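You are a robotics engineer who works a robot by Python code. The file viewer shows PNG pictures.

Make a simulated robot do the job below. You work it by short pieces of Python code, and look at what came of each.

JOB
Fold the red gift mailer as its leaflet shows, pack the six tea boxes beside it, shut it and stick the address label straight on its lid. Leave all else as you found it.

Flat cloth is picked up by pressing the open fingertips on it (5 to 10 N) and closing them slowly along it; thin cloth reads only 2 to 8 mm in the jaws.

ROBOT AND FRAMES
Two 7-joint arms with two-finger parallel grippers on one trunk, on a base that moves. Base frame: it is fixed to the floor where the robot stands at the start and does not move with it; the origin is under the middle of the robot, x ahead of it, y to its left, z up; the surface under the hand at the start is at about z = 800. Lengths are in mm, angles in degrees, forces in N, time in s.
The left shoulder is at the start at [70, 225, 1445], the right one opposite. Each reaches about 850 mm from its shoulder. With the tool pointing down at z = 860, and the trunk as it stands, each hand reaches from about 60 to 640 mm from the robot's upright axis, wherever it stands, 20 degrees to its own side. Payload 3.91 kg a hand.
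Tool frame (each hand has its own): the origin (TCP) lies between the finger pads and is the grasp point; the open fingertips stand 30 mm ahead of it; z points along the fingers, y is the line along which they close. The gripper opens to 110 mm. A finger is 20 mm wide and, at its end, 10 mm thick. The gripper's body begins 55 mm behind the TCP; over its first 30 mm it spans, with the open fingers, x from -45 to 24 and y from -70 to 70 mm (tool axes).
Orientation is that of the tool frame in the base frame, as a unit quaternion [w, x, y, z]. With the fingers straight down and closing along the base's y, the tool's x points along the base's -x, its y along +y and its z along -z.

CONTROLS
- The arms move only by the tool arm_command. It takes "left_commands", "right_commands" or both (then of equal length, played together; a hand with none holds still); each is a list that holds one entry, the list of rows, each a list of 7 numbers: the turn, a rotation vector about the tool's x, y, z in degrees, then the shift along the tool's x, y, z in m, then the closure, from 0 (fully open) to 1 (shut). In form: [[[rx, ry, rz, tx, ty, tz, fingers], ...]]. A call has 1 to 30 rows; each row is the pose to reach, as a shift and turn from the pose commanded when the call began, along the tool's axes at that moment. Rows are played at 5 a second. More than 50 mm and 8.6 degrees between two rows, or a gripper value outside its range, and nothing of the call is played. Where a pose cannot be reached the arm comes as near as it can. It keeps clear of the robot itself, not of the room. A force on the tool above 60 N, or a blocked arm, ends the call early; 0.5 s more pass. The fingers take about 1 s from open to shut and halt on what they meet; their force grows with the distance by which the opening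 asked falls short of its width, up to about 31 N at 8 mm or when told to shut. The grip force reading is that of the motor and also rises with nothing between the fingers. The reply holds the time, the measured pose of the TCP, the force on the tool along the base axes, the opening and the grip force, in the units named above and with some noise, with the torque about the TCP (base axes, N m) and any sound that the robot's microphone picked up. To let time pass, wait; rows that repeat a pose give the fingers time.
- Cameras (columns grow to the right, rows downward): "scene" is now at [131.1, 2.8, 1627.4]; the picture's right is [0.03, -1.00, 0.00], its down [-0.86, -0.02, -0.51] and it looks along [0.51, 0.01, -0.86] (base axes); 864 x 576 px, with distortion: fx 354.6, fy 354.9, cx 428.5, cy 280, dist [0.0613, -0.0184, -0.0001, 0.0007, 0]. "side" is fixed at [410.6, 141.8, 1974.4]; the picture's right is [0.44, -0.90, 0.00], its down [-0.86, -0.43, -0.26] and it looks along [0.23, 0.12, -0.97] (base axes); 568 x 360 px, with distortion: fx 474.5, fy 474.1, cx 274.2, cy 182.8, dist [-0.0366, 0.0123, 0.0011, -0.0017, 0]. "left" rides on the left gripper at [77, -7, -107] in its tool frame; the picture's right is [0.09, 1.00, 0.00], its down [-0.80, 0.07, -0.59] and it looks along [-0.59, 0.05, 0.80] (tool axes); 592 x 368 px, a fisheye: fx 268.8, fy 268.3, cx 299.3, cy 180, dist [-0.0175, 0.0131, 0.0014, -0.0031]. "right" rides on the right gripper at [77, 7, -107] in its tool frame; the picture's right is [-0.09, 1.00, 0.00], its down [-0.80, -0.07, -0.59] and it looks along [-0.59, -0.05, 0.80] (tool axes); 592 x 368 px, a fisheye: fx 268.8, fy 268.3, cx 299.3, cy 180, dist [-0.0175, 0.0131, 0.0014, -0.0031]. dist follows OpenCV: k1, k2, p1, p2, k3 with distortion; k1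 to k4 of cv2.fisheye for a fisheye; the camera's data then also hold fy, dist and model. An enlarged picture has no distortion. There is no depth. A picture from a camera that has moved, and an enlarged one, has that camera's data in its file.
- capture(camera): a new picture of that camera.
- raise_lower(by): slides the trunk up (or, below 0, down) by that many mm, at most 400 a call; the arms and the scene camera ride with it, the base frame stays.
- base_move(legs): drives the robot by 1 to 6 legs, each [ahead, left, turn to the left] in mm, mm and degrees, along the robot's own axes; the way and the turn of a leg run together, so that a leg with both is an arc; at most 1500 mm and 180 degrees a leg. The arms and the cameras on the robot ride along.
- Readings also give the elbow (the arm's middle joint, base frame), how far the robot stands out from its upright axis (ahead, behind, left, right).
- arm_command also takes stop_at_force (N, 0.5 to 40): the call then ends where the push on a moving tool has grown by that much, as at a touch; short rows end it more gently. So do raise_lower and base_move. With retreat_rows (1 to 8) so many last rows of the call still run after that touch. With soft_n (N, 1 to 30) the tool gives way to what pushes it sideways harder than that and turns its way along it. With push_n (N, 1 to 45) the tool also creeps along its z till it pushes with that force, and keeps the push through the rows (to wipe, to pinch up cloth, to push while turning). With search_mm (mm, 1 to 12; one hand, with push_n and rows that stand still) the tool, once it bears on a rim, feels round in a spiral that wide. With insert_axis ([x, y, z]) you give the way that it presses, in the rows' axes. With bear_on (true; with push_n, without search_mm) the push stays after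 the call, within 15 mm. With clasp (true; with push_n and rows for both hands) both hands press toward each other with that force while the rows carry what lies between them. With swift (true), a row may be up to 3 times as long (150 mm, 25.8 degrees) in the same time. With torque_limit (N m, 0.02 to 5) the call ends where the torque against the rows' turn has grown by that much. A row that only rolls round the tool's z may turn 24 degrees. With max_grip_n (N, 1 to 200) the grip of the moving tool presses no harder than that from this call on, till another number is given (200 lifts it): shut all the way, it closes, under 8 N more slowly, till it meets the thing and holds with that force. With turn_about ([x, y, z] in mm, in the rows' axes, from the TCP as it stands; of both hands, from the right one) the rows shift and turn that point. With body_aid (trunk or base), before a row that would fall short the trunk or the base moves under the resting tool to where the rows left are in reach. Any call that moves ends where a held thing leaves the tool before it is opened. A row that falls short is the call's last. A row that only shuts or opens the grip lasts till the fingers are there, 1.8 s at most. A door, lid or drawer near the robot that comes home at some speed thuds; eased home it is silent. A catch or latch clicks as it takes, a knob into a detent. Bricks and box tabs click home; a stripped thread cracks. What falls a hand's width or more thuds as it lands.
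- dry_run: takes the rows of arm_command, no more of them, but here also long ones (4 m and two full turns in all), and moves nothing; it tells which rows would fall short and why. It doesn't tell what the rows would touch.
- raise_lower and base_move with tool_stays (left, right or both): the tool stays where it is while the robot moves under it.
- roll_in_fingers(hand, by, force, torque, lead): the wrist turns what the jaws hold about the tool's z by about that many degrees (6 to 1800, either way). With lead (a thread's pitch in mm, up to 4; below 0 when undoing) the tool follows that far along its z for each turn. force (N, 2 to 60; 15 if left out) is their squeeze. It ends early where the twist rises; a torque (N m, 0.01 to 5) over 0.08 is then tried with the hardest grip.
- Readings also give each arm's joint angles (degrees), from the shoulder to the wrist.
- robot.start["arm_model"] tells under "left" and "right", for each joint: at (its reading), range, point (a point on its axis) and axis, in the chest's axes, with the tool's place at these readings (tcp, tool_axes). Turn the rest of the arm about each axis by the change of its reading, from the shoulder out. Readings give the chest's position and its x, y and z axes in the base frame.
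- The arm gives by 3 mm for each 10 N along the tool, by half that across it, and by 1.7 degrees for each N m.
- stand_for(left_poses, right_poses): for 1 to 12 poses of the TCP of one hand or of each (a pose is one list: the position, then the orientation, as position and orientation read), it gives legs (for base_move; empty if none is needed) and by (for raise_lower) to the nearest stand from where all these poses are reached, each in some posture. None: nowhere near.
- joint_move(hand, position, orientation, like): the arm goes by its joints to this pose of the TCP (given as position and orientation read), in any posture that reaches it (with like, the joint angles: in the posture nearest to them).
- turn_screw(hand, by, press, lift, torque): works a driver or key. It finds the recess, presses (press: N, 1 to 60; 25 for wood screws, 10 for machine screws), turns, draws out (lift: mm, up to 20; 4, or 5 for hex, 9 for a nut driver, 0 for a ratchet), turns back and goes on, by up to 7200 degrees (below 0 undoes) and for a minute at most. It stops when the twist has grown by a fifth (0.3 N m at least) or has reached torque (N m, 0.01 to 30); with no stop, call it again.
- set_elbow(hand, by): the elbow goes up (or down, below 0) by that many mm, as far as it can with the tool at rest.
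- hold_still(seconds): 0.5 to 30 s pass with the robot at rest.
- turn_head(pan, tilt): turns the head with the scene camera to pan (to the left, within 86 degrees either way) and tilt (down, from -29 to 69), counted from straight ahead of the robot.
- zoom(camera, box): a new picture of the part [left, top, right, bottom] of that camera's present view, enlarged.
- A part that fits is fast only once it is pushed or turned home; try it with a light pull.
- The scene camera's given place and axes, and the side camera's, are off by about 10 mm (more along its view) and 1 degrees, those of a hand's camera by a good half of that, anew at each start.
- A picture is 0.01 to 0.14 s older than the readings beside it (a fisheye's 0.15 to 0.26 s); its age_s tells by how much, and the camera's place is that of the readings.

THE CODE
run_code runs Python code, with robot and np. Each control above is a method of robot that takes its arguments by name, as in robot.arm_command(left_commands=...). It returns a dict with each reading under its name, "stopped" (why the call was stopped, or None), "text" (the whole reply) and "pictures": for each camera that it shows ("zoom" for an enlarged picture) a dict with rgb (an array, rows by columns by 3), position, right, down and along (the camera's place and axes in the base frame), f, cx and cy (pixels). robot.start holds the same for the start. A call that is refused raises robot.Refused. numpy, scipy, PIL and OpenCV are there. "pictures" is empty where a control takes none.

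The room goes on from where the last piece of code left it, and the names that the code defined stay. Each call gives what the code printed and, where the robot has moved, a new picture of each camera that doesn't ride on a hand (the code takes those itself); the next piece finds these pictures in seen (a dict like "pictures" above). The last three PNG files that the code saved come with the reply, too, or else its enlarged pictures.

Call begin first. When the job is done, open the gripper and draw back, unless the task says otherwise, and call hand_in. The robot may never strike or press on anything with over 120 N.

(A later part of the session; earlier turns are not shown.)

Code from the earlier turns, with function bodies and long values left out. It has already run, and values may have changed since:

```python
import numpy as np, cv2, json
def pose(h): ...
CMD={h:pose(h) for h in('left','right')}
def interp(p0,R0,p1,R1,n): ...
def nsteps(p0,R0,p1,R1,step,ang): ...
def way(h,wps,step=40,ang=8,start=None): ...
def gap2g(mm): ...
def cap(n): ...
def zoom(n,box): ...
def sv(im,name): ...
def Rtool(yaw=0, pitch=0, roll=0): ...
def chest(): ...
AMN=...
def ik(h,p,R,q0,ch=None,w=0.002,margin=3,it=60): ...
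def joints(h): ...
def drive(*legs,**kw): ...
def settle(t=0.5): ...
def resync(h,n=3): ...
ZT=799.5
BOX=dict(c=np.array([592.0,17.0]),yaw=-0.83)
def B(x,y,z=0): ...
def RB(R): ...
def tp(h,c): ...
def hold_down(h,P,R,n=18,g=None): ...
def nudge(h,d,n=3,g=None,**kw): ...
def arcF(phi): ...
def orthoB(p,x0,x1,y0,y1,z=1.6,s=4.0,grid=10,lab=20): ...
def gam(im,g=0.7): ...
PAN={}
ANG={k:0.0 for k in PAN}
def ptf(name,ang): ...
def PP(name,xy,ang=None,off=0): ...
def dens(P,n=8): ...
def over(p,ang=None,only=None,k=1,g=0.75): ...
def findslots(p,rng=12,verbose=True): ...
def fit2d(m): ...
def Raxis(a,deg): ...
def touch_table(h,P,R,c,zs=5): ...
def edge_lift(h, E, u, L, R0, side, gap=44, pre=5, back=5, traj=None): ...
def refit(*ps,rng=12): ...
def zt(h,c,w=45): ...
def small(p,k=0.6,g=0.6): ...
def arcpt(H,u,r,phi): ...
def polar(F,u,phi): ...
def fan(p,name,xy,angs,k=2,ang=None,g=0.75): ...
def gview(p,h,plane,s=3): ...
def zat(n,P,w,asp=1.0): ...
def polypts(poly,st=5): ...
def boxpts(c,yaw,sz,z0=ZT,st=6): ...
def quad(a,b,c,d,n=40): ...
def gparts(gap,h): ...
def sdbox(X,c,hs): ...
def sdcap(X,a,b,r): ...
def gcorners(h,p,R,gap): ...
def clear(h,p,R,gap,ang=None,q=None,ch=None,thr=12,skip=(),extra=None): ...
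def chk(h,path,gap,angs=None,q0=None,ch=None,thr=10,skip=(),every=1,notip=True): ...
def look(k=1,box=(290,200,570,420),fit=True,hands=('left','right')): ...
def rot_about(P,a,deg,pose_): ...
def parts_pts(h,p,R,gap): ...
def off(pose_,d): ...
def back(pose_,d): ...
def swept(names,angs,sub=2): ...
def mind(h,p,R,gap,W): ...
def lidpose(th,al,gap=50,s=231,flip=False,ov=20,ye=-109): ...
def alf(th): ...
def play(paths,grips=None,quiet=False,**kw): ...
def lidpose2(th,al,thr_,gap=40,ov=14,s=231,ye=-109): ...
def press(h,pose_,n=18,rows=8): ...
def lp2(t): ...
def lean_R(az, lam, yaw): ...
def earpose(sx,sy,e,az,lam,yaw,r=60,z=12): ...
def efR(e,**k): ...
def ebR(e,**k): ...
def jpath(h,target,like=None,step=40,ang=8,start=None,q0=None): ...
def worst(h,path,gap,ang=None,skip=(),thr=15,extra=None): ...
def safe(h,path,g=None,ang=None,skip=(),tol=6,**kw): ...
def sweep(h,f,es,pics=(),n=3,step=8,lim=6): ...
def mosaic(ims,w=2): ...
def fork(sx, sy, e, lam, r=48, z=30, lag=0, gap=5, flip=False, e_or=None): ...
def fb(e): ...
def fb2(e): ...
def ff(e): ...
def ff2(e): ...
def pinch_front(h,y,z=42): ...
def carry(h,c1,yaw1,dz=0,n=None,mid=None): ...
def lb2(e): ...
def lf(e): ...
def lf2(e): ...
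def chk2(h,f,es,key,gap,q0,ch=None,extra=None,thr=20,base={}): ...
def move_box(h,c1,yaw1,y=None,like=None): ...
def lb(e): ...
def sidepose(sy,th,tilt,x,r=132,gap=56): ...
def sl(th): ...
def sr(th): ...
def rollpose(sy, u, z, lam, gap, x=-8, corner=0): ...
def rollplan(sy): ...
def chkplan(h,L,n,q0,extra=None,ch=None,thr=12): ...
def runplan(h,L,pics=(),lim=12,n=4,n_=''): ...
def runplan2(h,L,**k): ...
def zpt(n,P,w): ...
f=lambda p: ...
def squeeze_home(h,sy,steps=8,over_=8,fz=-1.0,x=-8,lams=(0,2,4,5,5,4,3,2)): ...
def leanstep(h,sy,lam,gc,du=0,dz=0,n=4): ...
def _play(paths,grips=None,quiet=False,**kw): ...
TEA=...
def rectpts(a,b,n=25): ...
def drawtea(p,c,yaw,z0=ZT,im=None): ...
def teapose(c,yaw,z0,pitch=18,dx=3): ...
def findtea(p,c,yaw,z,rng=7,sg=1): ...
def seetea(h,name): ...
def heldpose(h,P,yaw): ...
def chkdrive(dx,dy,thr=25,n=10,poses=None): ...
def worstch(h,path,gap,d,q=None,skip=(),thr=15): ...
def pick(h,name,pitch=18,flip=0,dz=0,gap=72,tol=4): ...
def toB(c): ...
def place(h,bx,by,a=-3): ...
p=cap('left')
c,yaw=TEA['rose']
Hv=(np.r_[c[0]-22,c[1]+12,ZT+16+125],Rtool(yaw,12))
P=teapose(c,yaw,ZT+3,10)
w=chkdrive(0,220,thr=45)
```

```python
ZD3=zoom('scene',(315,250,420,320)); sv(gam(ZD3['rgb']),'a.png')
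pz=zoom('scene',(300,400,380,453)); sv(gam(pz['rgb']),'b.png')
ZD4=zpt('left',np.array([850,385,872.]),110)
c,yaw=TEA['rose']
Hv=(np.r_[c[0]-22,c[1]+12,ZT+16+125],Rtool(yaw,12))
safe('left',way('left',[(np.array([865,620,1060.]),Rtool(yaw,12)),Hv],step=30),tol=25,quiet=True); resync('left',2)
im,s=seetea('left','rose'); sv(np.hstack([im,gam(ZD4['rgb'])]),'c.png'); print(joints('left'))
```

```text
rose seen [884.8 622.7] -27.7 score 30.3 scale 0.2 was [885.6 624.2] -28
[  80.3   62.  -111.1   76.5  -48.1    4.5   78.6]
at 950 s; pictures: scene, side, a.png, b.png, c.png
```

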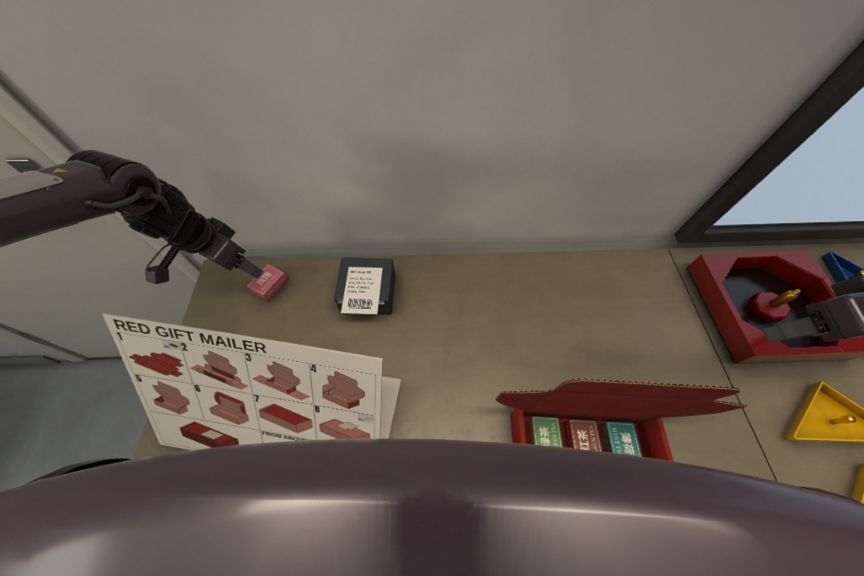

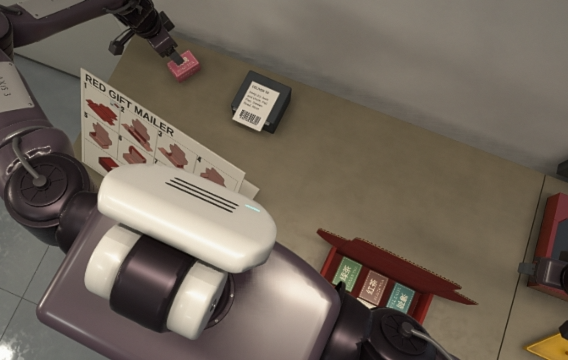

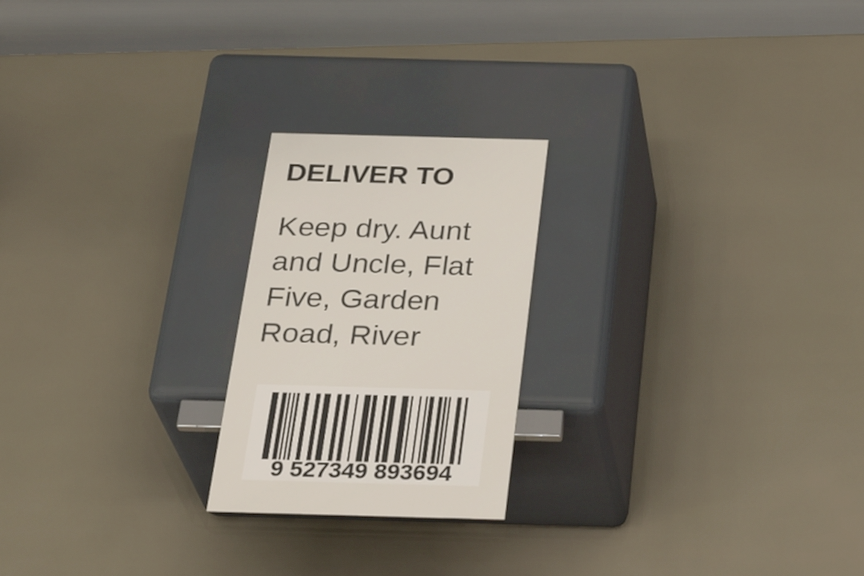

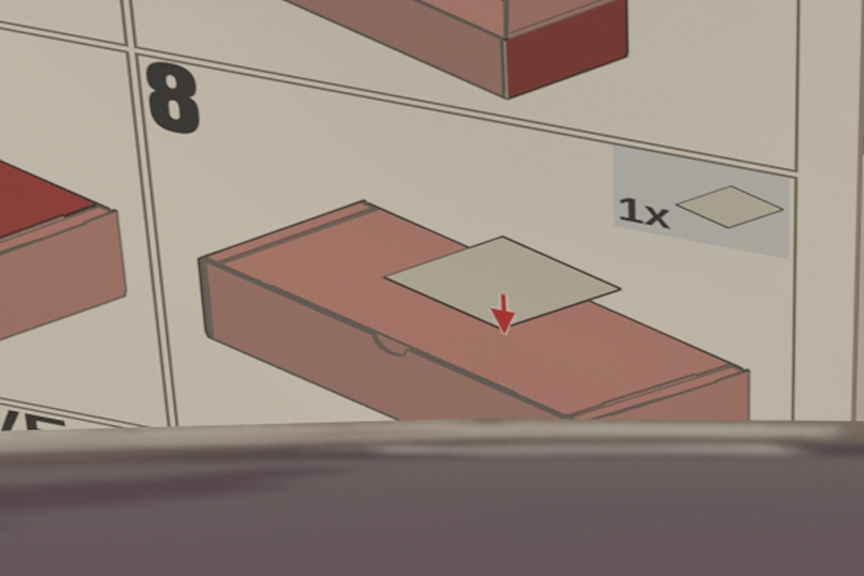

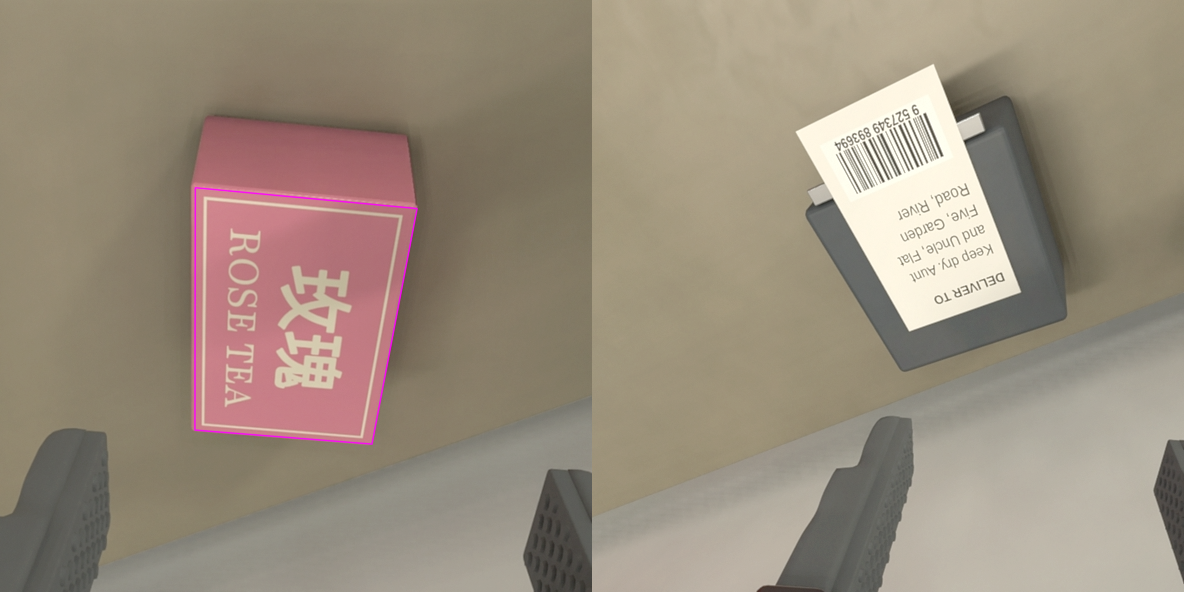

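```python
im=pick('left','rose',pitch=10,dz=3,gap=70)
safe('left',way('left',[off(CMD['left'],[0,0,80]),(np.array([870,560,1040.]),Rtool(-25,10)),(np.array([860,447,1085.]),Rtool(-25,10))],step=30),tol=25,quiet=True); settle()
w=chkdrive(0,-220,thr=45); print(w); assert not w
drive([0,-220,0]); resync('right',2); resync('left',2)
safe('left',way('left',[(np.array([730,190,1080.]),Rtool(-15,10))],step=30),tol=20,quiet=True); settle()
w=chkdrive(-265,0,thr=30); print(w); assert not w
drive([-265,0,0]); resync('right',2); resync('left',2)
safe('left',way('left',[(np.array([480,90,965.]),Rtool(-12,10)),(np.array([487,15,948.]),Rtool(-5,10))],step=35),quiet=True); settle()
p=look(fit=False,box=(290,210,570,430),hands=('left',))
```

```text
rose seen [884.8 622.7] -27.7 score 31.7 scale 0.2 was [884.8 622.7] -27.7
t=957.0 | L p=[883.6, 625.3, 843.4] F=[-1.1, 0.8, 0.3] gap=49.2 gf=7.6
{}
t=965.0 | L p=[861.7, 229.0, 1085.2] F=[-0.6, -0.3, 0.2] gap=49.2 gf=9.1 | R p=[695.1, -521.7, 1069.9] F=[-0.1, -0.4, 0.0] gap=56.2 gf=0.1
[339.8, 2.2, -0.0]
{}
t=972.0 | L p=[464.3, 189.0, 1081.0] F=[-0.1, 0.7, -0.4] gap=49.2 gf=8.7 | R p=[429.0, -521.3, 1071.1] F=[0.8, -0.5, 0.4] gap=56.2 gf=0.1
[79.5, 1.8, 0.1]
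at 977 s; pictures: scene, side, a.png, b.png
```

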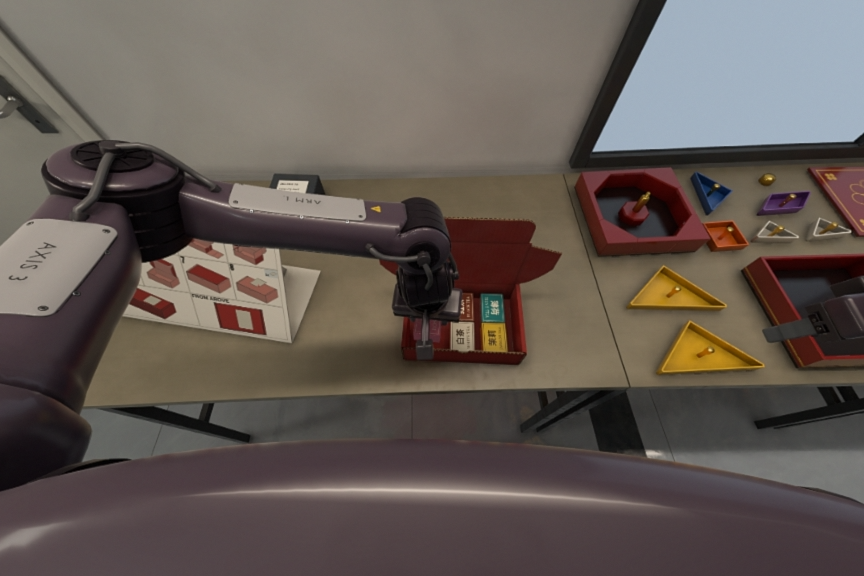

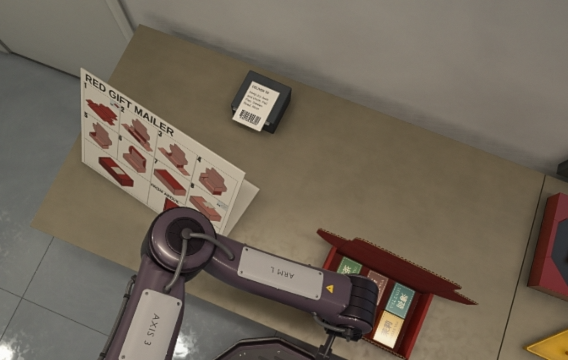

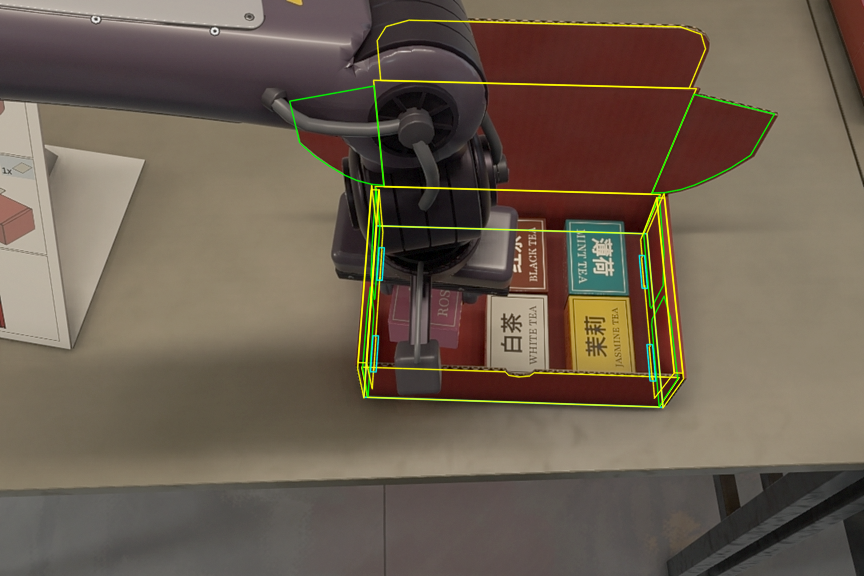

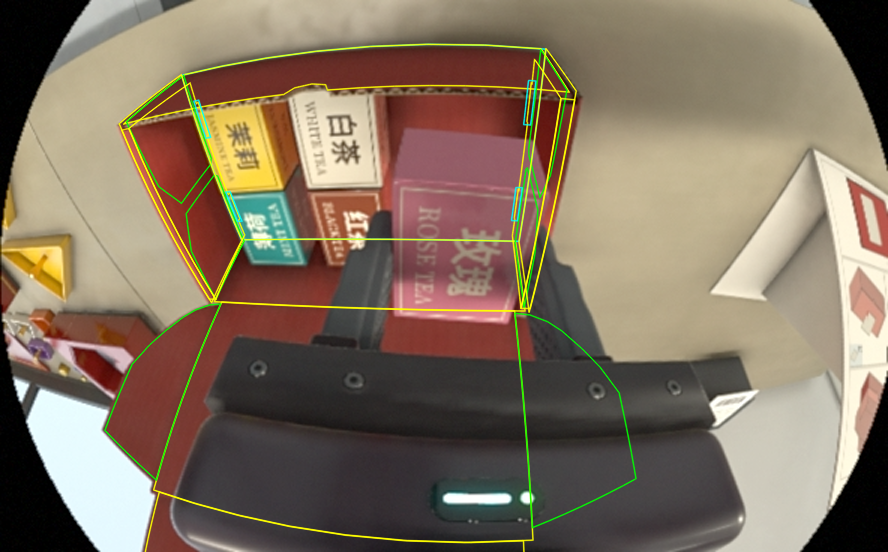

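```python
place('left',-31.5,68)
p=cap('left'); sv(over(p,k=1.5),'b.png')
safe('left',way('left',[(np.array([470,90,985.]),Rtool(-12,10)),(np.array([455,190,1060.]),Rtool(-15,10))],step=35),quiet=True); settle()
p=zoom('scene',(350,200,590,380)); sv(gam(p['rgb']),'a.png')
for n in PAN: print(n,PAN[n])
print(ANG)
```

```text
down 4 [-0.4  0.1  1.8] [ 1.4 -0.3 -0.7]
base (None, None, None, [(-80, -123), (80, -123), (80, 123), (-80, 123)])
front ('base', (-80, 0), (0, 1), [(-80, -120), (-152.5, -120), (-152.5, -11), (-145, -8), (-142, 0), (-145, 8), (-152.5, 11), (-152.5, 120), (-80, 120)])
back ('base', (80, 0), (0, -1), [(80, -120), (152.5, -120), (152.5, 120), (80, 120)])
lid ('back', (152.5, 0), (0, -1), [(152.5, -112.5), (307, -112.5), (307, 112.5), (152.5, 112.5)])
flap ('lid', (307, 0), (0, -1), [(307, -107.5), (352, -107.5), (367, -101), (374, -86), (374, 86), (367, 101), (352, 107.5), (307, 107.5)])
ebL ('back', (0, 119.5), (1, 0), [(82, 119.5), (82, 191), (86, 194.5), (134, 194.5), (147, 170), (150, 119.5)])
efL ('front', (0, 119.5), (1, 0), [(-82, 119.5), (-82, 191), (-86, 194.5), (-134, 194.5), (-147, 170), (-150, 119.5)])
outL ('base', (0, 123), (1, 0), [(-80.5, 123), (80.5, 123), (80.5, 196), (-80.5, 196)])
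spL ('outL', (0, 196), (1, 0), [(-76, 196), (76, 196), (76, 202.5), (-76, 202.5)])
inL ('spL', (0, 202.5), (1, 0), [(-76, 202.5), (76, 202.5), (73, 274.3), (56, 274.3), (56, 277), (28, 277), (28, 274.3), (-28, 274.3), (-28, 277), (-56, 277), (-56, 274.3), (-73, 274.3)])
wL ('lid', (0, 112.5), (1, 0), [(154.5, 112.5), (156, 123), (162, 135), (170, 144), (185, 156), (200, 166), (220, 175.5), (278, 175.5), (300, 112.5)])
ebR ('back', (0, -119.5), (-1, 0), [(82, -119.5), (82, -191), (86, -194.5), (134, -194.5), (147, -170), (150, -119.5)])
efR ('front', (0, -119.5), (-1, 0), [(-82, -119.5), (-82, -191), (-86, -194.5), (-134, -194.5), (-147, -170), (-150, -119.5)])
outR ('base', (0, -123), (-1, 0), [(-80.5, -123), (80.5, -123), (80.5, -196), (-80.5, -196)])
spR ('outR', (0, -196), (-1, 0), [(-76, -196), (76, -196), (76, -202.5), (-76, -202.5)])
inR ('spR', (0, -202.5), (-1, 0), [(-76, -202.5), (76, -202.5), (73, -274.3), (56, -274.3), (56, -277), (28, -277), (28, -274.3), (-28, -274.3), (-28, -277), (-56, -277), (-56, -274.3), (-73, -274.3)])
wR ('lid', (0, -112.5), (-1, 0), [(154.5, -112.5), (156, -123), (162, -135), (170, -144), (185, -156), (200, -166), (220, -175.5), (278, -175.5), (300, -112.5)])
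{'base': 0.0, 'front': 90.5, 'back': 90.3, 'lid': 1, 'flap': 0.0, 'ebL': 90, 'efL': 90, 'outL': 90, 'spL': 90, 'inL': 90, 'wL': 0.0, 'ebR': 90, 'efR': 90, 'outR': 90, 'spR': 90, 'inR': 90, 'wR': 0.0}
at 991 s; pictures: scene, side, b.png, a.png
```

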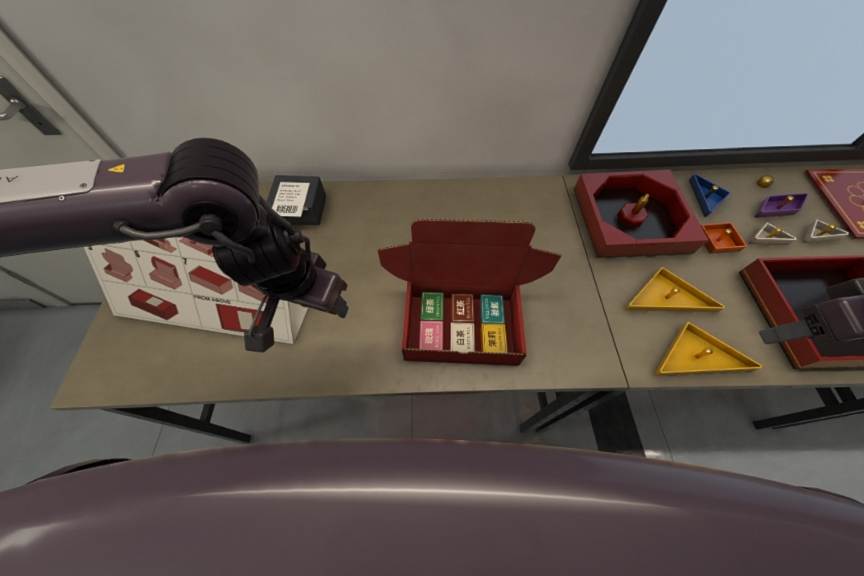

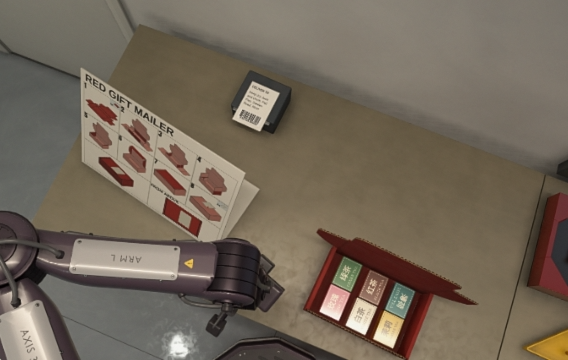

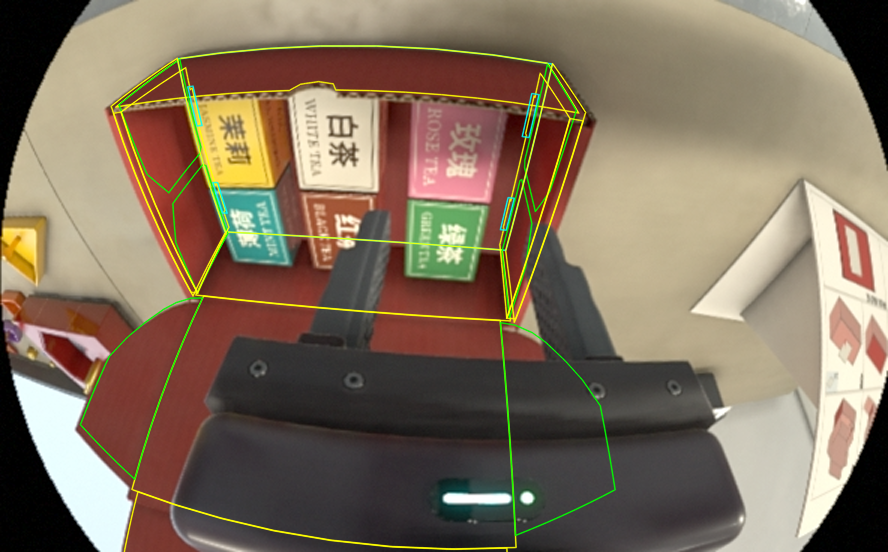

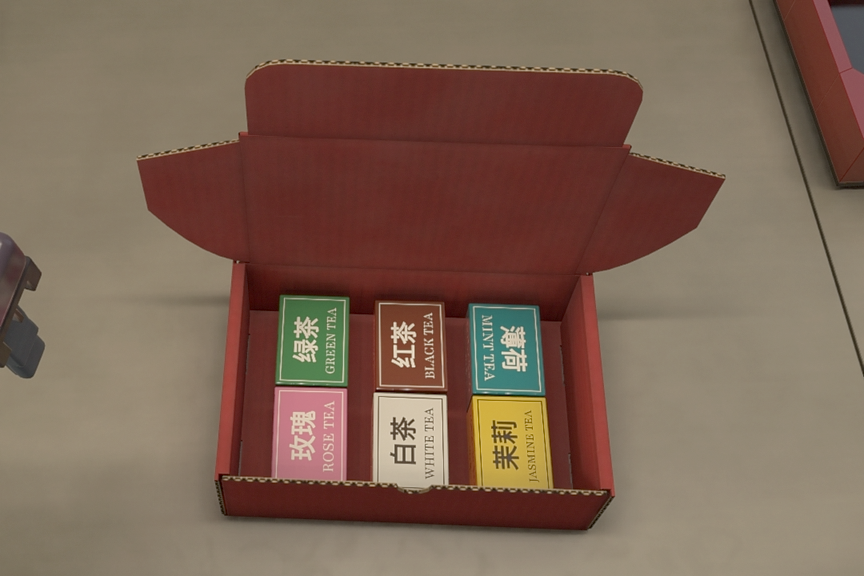

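```python
print(AMN['left']['rg'].T)
def lidframe(be):
    b=np.radians(be); return np.array([-np.sin(b),0,np.cos(b)]),np.array([-np.cos(b),0,-np.sin(b)])   # s dir, inward normal
HG=np.array([80,0,72.5])
WP={'r':46.,'s':106.,'lam':13.,'yc':112.5}
def wingpose(sy,tw,be,up=0):
    s,n=lidframe(be); t=np.radians(tw); d=np.array([0,sy,0])*np.cos(t)+n*np.sin(t); l=np.radians(WP['lam'])
    zt=-s*np.cos(l)-d*np.sin(l); xt=d*np.cos(l)-s*np.sin(l); R=np.array([xt,np.cross(zt,xt),zt]).T
    P=HG+[0,sy*WP['yc'],0]+s*WP['s']+d*WP['r']-zt*(30+up)
    return (B(*P),RB(R))
c0,A0=chest()
seq=[(0,1,60),(0,1,0)]+[(t,1,0) for t in range(15,96,16)]+[(95,b,0) for b in(15,30,40,50,55)]+[(95,55,50)]
for X,Z in((78,0),(20,0),(20,-60)):
    ch=(c0+[X-79.5,-55-1.8,Z],A0); print('stand',X,Z)
    for h,sy in(('left',1),('right',-1)):
        q=np.array([63,40,-105,95,-55,-15,60.])
        for tw,be,up in seq:
            T=wingpose(sy,tw,be,up); q,e=ik(h,*T,q,ch)
            cl=clear(h,*T,3,{'lid':be,'wL':tw,'wR':tw},q,ch,thr=10,skip=('wL','wR'))
            if h=='left' and (tw in(0,47,95)) or e>1: print(h,tw,be,up,q.round(),round(e,1),cl[:3])
```

```text
[[ -66.  -23. -147.    2.  -84. -115. -172.]
 [ 170.  147.  147.  144.   84.  115.  172.]]
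stand 78 0
left 0 1 60 [ 86.  43. -96.  87. -72.   6.  44.] 0.1 []
left 0 1 0 [ 81.  40. -98.  83. -65.   4.  42.] 0.0 []
left 47 1 0 [ 74.  45. -91. 100. -65. -16.  96.] 0.0 []
left 95 1 0 [ 70.  34. -88.  99. -78. -30. 157.] 0.0 []
left 95 15 0 [ 66.  39. -94. 112. -66. -51. 159.] 0.0 []
left 95 30 0 [  74.   38. -122.  118.  -28.  -70.  146.] 0.0 []
left 95 40 0 [  82.   20. -144.  114.  -19.  -80.  163.] 0.2 []
left 95 50 0 [  74.   13. -144.  107.  -22.  -92.  169.] 18.8 []
left 95 55 0 [  69.   11. -144.  102.  -22.  -97.  169.] 29.9 []
left 95 55 50 [  67.   12. -144.  109.  -22. -105.  169.] 25.2 []
right 95 50 0 [  73.   13. -144.  107.  -22.  -92.  169.] 14.8 []
right 95 55 0 [  69.   10. -144.  102.  -22.  -97.  169.] 25.9 []
right 95 55 50 [  67.   12. -144.  109.  -22. -105.  169.] 21.0 []
stand 20 0
left 0 1 60 [ 87.  34. -97.  69. -72.  11.  36.] 0.0 []
left 0 1 0 [ 82.  30. -99.  64. -66.  10.  35.] 0.1 []
left 47 1 0 [ 74.  39. -89.  85. -66. -12.  89.] 0.1 []
left 95 1 0 [ 70.  29. -84.  86. -76. -29. 146.] 0.0 []
left 95 15 0 [ 65.  37. -90. 101. -63. -46. 148.] 0.0 []
left 95 30 0 [  67.   41. -110.  110.  -24.  -63.  132.] 0.1 []
left 95 40 0 [  77.   29. -138.  108.    9.  -71.  127.] 0.2 []
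left 95 50 0 [  60.   23. -143.   94.   71.  -69.   77.] 0.0 []
left 95 55 0 [  54.   19. -144.   86.   81.  -67.   71.] 3.0 []
left 95 55 50 [  56.   24. -144.   95.   81.  -65.   68.] 37.8 []
right 95 50 0 [  77.   12. -144.  101.  -22.  -83.  169.] 15.5 []
right 95 55 0 [  73.   10. -144.   97.  -21.  -89.  169.] 26.2 []
right 95 55 50 [  73.   11. -144.  105.  -22.  -96.  169.] 20.2 []
stand 20 -60
left 0 1 60 [ 93.  34. -95.  71. -79.  13.  37.] 0.0 []
left 0 1 0 [ 87.  32. -97.  68. -73.  11.  37.] 0.1 []
left 47 1 0 [ 81.  40. -88.  90. -72.  -9.  94.] 0.1 []
left 95 1 0 [ 80.  30. -88.  91. -81. -21. 153.] 0.0 []
left 95 15 0 [ 77.  37. -92. 107. -73. -39. 160.] 0.0 []
left 95 30 0 [  73.   41. -103.  116.  -51.  -62.  153.] 0.1 []
left 95 40 0 [  84.   34. -131.  118.  -17.  -73.  144.] 0.0 []
left 95 50 0 [  87.   17. -144.  112.  -24.  -84.  169.] 4.4 []
left 95 55 0 [  82.   14. -144.  109.  -23.  -90.  169.] 14.6 []
left 95 55 50 [  81.   16. -144.  117.  -23.  -98.  169.] 8.1 []
right 95 55 0 [  82.   14. -144.  108.  -23.  -90.  169.] 10.4 []
right 95 55 50 [  81.   16. -144.  116.  -23.  -98.  169.] 3.8 []
at 991 s; pictures: none, as the robot has not moved
```

```python
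WP.update(r=47.,lam=8.)
w=chkdrive(-55,-56); print(w); assert not w
drive([-55,-56,0]); resync('right',2); resync('left',2)
for h,sy in(('left',1),('right',-1)):
    T=wingpose(sy,0,1,75)
    mid=(B(-40,sy*200,300),Rtool(-sy*50,10))
    pa=way(h,[mid,T],step=35)
    safe(h,pa,g=gap2g(30),tol=15,quiet=True,max_grip_n=200); resync(h,2); print(joints(h))
settle()
pl=cap('left'); pr=cap('right'); sv(np.vstack([over(pl,k=1.5),over(pr,k=1.5)]),'b.png')
ps=zoom('scene',(290,160,570,380)); sv(over(ps),'a.png')
```

```text
{}
t=993.1 | L p=[399.2, 131.0, 1061.8] F=[0.5, -1.2, 0.4] gap=56.2 gf=0.0 | R p=[373.4, -580.7, 1070.3] F=[0.0, -0.4, -0.1] gap=56.2 gf=0.0
[19.9, -55.9, 0.3]
[  93.    32.2 -102.3   73.5  -74.2   10.5   42. ]
[ 86.3  33.7 -90.5  73.2 -80.5   2.9  39.9]
at 1005 s; pictures: scene, side, b.png, a.png
```

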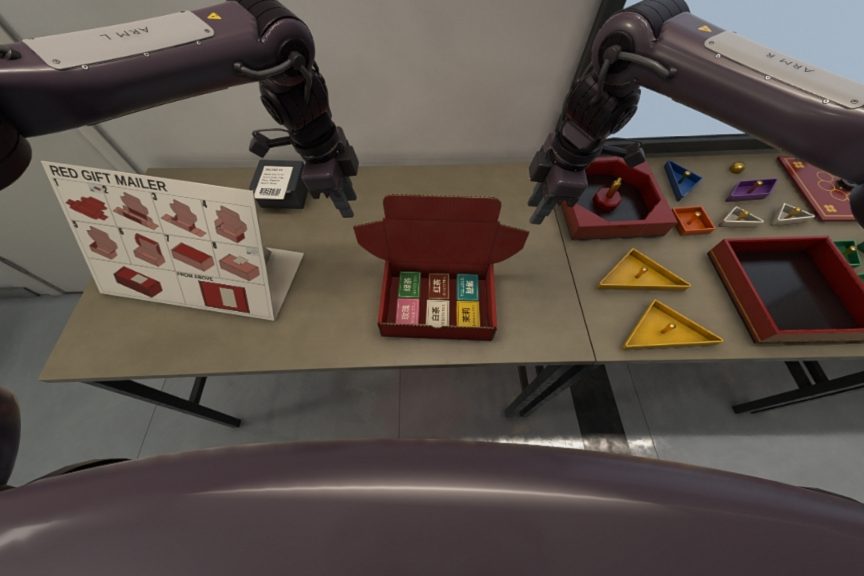

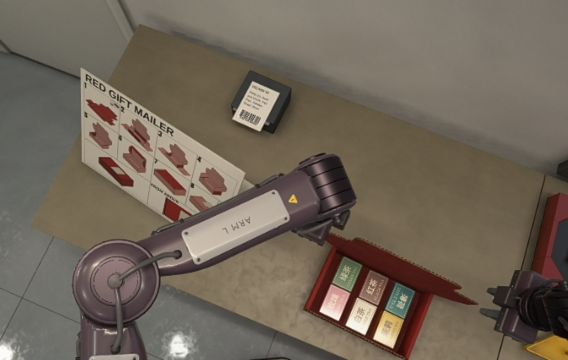

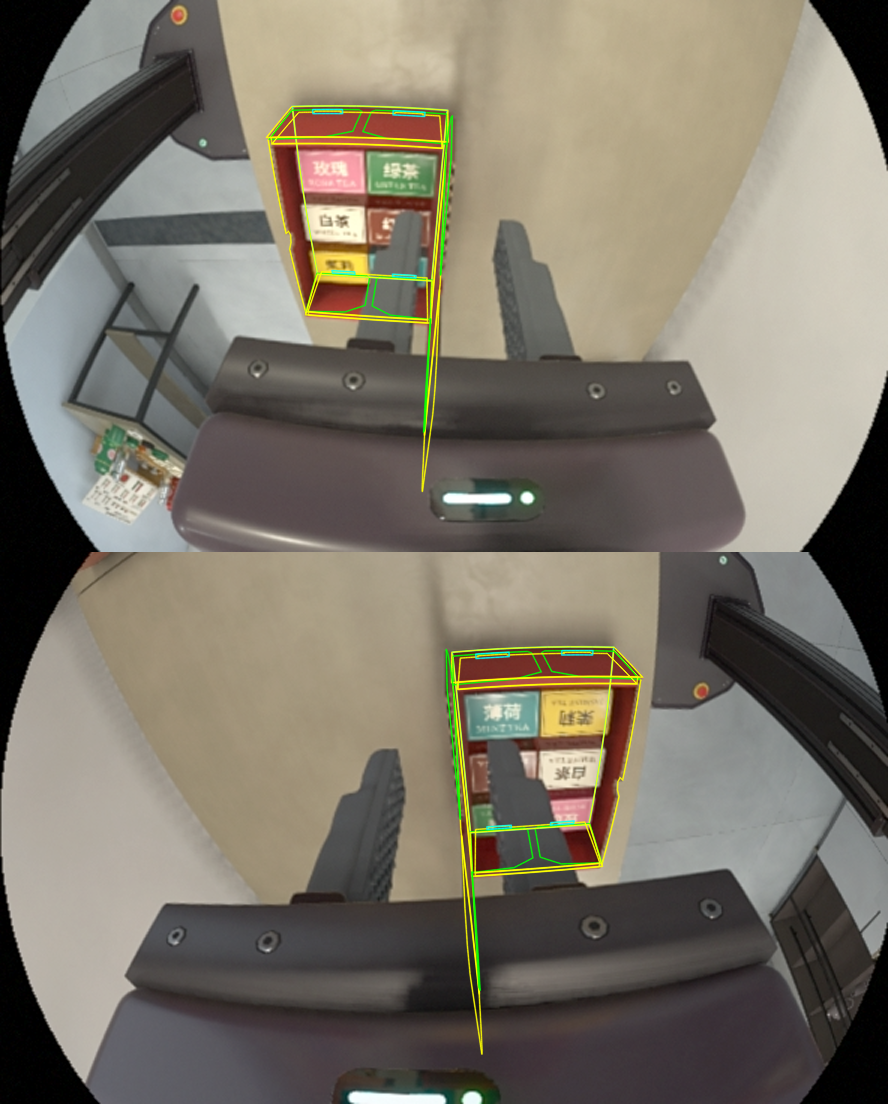

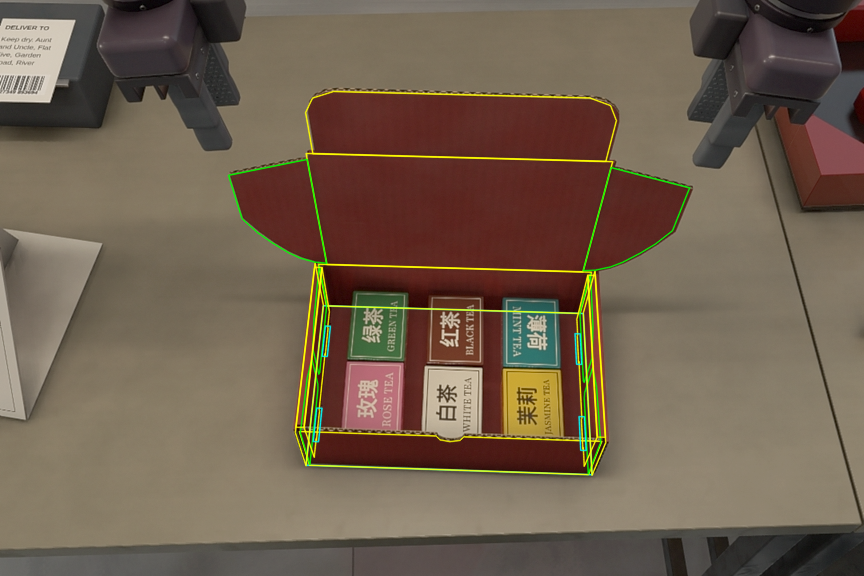

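```python
a=zpt('left',PP('wL',(260,165)),45); b=zpt('right',PP('wR',(260,-165)),45)
sv(np.hstack([over(a,only=('wL','lid','outL','spL')),over(b,only=('wR','lid','outR','spR'))]),'a.png')
a2=zpt('scene',PP('wL',(160,120)),25); b2=zpt('scene',PP('wR',(160,-120)),25)
sv(np.hstack([cv2.resize(gam(x['rgb']),None,fx=0.7,fy=0.7) for x in(a2,b2)]),'b.png')
```

```text
at 1005 s; pictures: a.png, b.png
```

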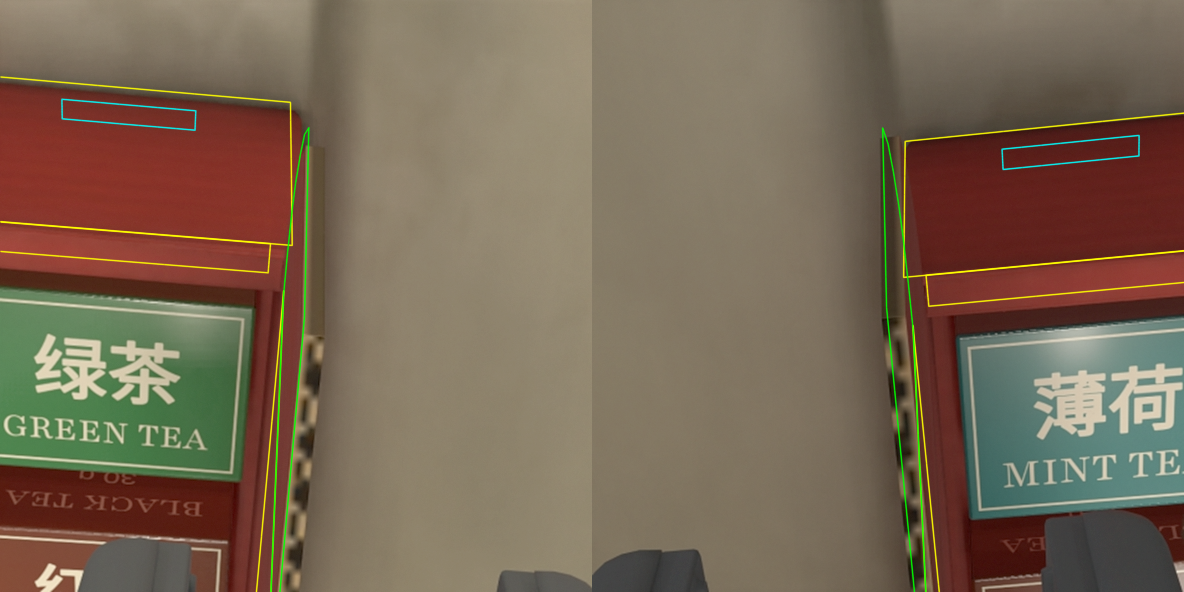

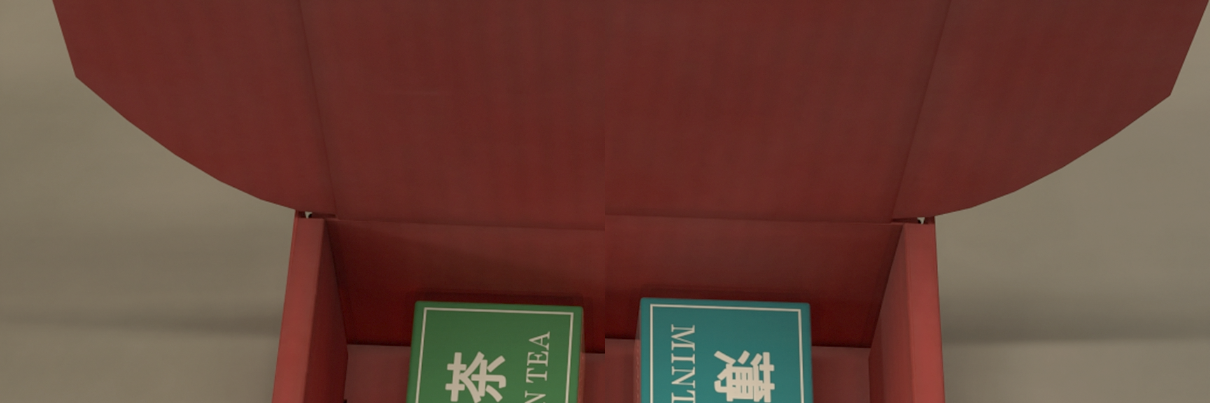

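```python
BOX['c']=np.array(BOX['c'],float)+[0,-1]; BOX['yaw']=-0.35
HS=(('left',1),('right',-1))
def both(T,g=None,step=10,ang=5,hold=0,**kw):
    # T: {h:[waypoints]}
    ps={h:[] for h in T}; cur={h:CMD[h] for h in T}
    for i in range(len(T['left'])):
        n=max(nsteps(*cur[h],*T[h][i],step,ang) for h in T)
        for h in T: ps[h]+=interp(*cur[h],*T[h][i],n); cur[h]=T[h][i]
    for h in T: ps[h]+=[ps[h][-1]]*hold
    return play(ps,None if g is None else {h:g for h in T},quiet=True,**kw)
def rep2(r,tag=''):
    print(tag,*['%s F%s M%s gap %.1f err%s'%(h[0],np.round(r.get(h+'_mean force',r[h+'_ft_force']),1),r[h+'_wrist_torque'],r[h+'_finger_gap'],np.round(pose(h)[0]-CMD[h][0],1)) for h in('left','right')],r['stopped'] or '')
r=both({h:[wingpose(sy,0,1,40)] for h,sy in HS},g=gap2g(18),step=15,hold=2); resync('left',2); resync('right',2)
r=both({h:[wingpose(sy,0,1,0)] for h,sy in HS},step=8,hold=3,stop_at_force=4); rep2(r,'down'); assert not r['stopped']
r=both({h:[wingpose(sy,0,1,0)] for h,sy in HS},g=1.0,hold=7); rep2(r,'pinch')
for t in(10,20,30):
    r=both({h:[wingpose(sy,t,1,0)] for h,sy in HS},hold=3); rep2(r,t)
    if r['stopped'] or max(np.linalg.norm(r[h+'_mean force']) for h,_ in HS)>12: break
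ANG.update(wL=t,wR=t)
ps=zoom('scene',(290,160,570,380)); sv(over(ps),'a.png')
```

```text
down l F[-0.  -0.1  0.2] M[0.0, -0.04, 0.0] gap 18.3 err[-1.9 -1.1 -1.1] r F[ 0.   0.3 -0.1] M[-0.01, 0.0, 0.0] gap 18.3 err[-0.1  0.1  0. ] 
pinch l F[-0.1  0.   0.1] M[-0.14, 0.11, 0.02] gap 2.1 err[-1.7 -1.1 -1. ] r F[-0.8  0.   0. ] M[0.0, 0.01, 0.06] gap 2.3 err[-0.2  0.2  0.1] 
10 l F[ 0.5 -1.  -0.3] M[0.23, 0.03, -0.06] gap 2.1 err[-1.3 -1.6 -0.6] r F[0.2 1.3 1.8] M[-0.03, -0.09, 0.11] gap 2.3 err[ 1.6 -0.3  0.4] 
20 l F[-0.   0.2  0.2] M[0.14, 0.03, -0.11] gap 2.1 err[-1.6 -1.8 -1.4] r F[0.1 0.9 2.5] M[0.04, -0.04, 0.13] gap 2.3 err[1.  0.6 0.2] 
30 l F[ 0.  -0.2  0. ] M[0.22, 0.01, -0.13] gap 2.1 err[-1.6 -0.5 -0.3] r F[-0.5  1.   2.5] M[-0.04, 0.05, 0.2] gap 2.3 err[1.1 0.4 0.2]
at 1017 s; pictures: scene, side, a.png
```

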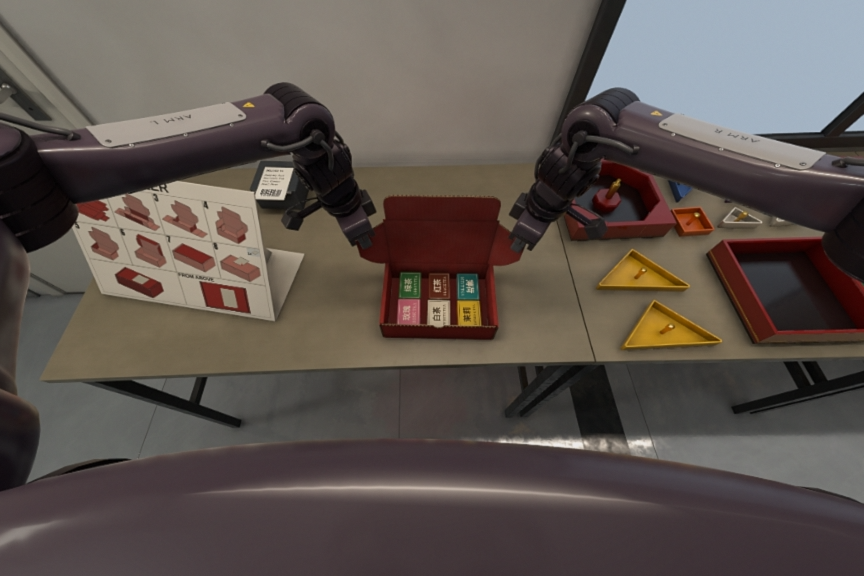

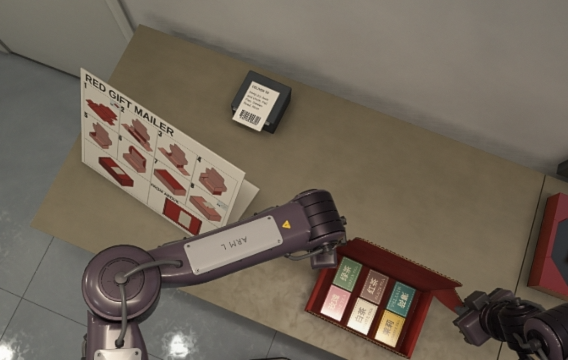

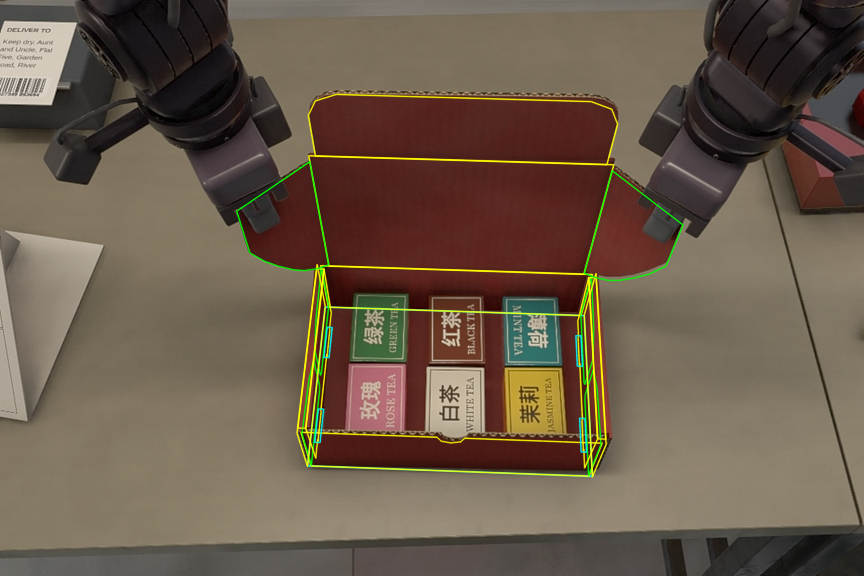

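```python
for t in(42,54,66,76,86,94):
    r=both({h:[wingpose(sy,t,1,0)] for h,sy in HS},hold=3); rep2(r,t)
    if r['stopped'] or max(np.linalg.norm(r[h+'_mean force']) for h,_ in HS)>14: break
ANG.update(wL=t,wR=t); print(joints('left'),joints('right'))
ps=zoom('scene',(290,160,570,380)); sv(over(ps),'a.png')
a=zpt('left',B(60,114,85),60); b=zpt('right',B(60,-114,85),60)
sv(np.hstack([gam(a['rgb']),gam(b['rgb'])]),'b.png')
```

```text
42 l F[-0.3  0.9  0.1] M[0.06, -0.04, -0.13] gap 2.1 err[-0.5 -0.7 -0.9] r F[0.4 0.4 2.2] M[-0.05, -0.02, 0.1] gap 2.3 err[ 1.4 -0.2 -0.7] 
54 l F[ 0.1  1.3 -0.4] M[-0.02, -0.06, -0.08] gap 2.1 err[-1.1 -1.1 -0.2] r F[-1.  -0.7  2.3] M[0.01, -0.01, 0.07] gap 2.3 err[1.  0.7 0.7] 
66 l F[-0.9  1.5  0.2] M[-0.06, -0.16, -0.05] gap 2.1 err[-0.6 -0.4 -0.2] r F[ 0.6 -1.4  2.2] M[-0.04, 0.05, 0.01] gap 2.3 err[ 1.  -0.7 -1.2] 
76 l F[ 0.5  2.2 -0.2] M[0.08, -0.06, 0.03] gap 2.1 err[-2.  -0.9 -1.5] r F[ 0.2 -1.3  2.7] M[0.0, -0.02, 0.02] gap 2.3 err[ 0.8 -0.5 -0.8] 
86 l F[ 0.1  1.  -0. ] M[0.15, 0.02, -0.03] gap 2.1 err[-2.5 -0.6  0. ] r F[-0.9 -0.6  2.6] M[0.03, 0.03, 0.11] gap 2.3 err[ 0.8  0.1 -0.4] 
94 l F[ 0.7  2.1 -0. ] M[0.09, -0.06, -0.01] gap 2.1 err[-1.9 -1.1 -1.3] r F[-0.5 -0.6  2.8] M[0.03, -0.09, 0.07] gap 2.3 err[ 0.9 -0.4 -0.7] 
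[ 75.7  27.6 -91.5  84.6 -75.5 -19.8 148.2] [ 74.9  28.2 -90.   84.2 -76.5 -20.2 148.2]
at 1024 s; pictures: scene, side, a.png, b.png
```

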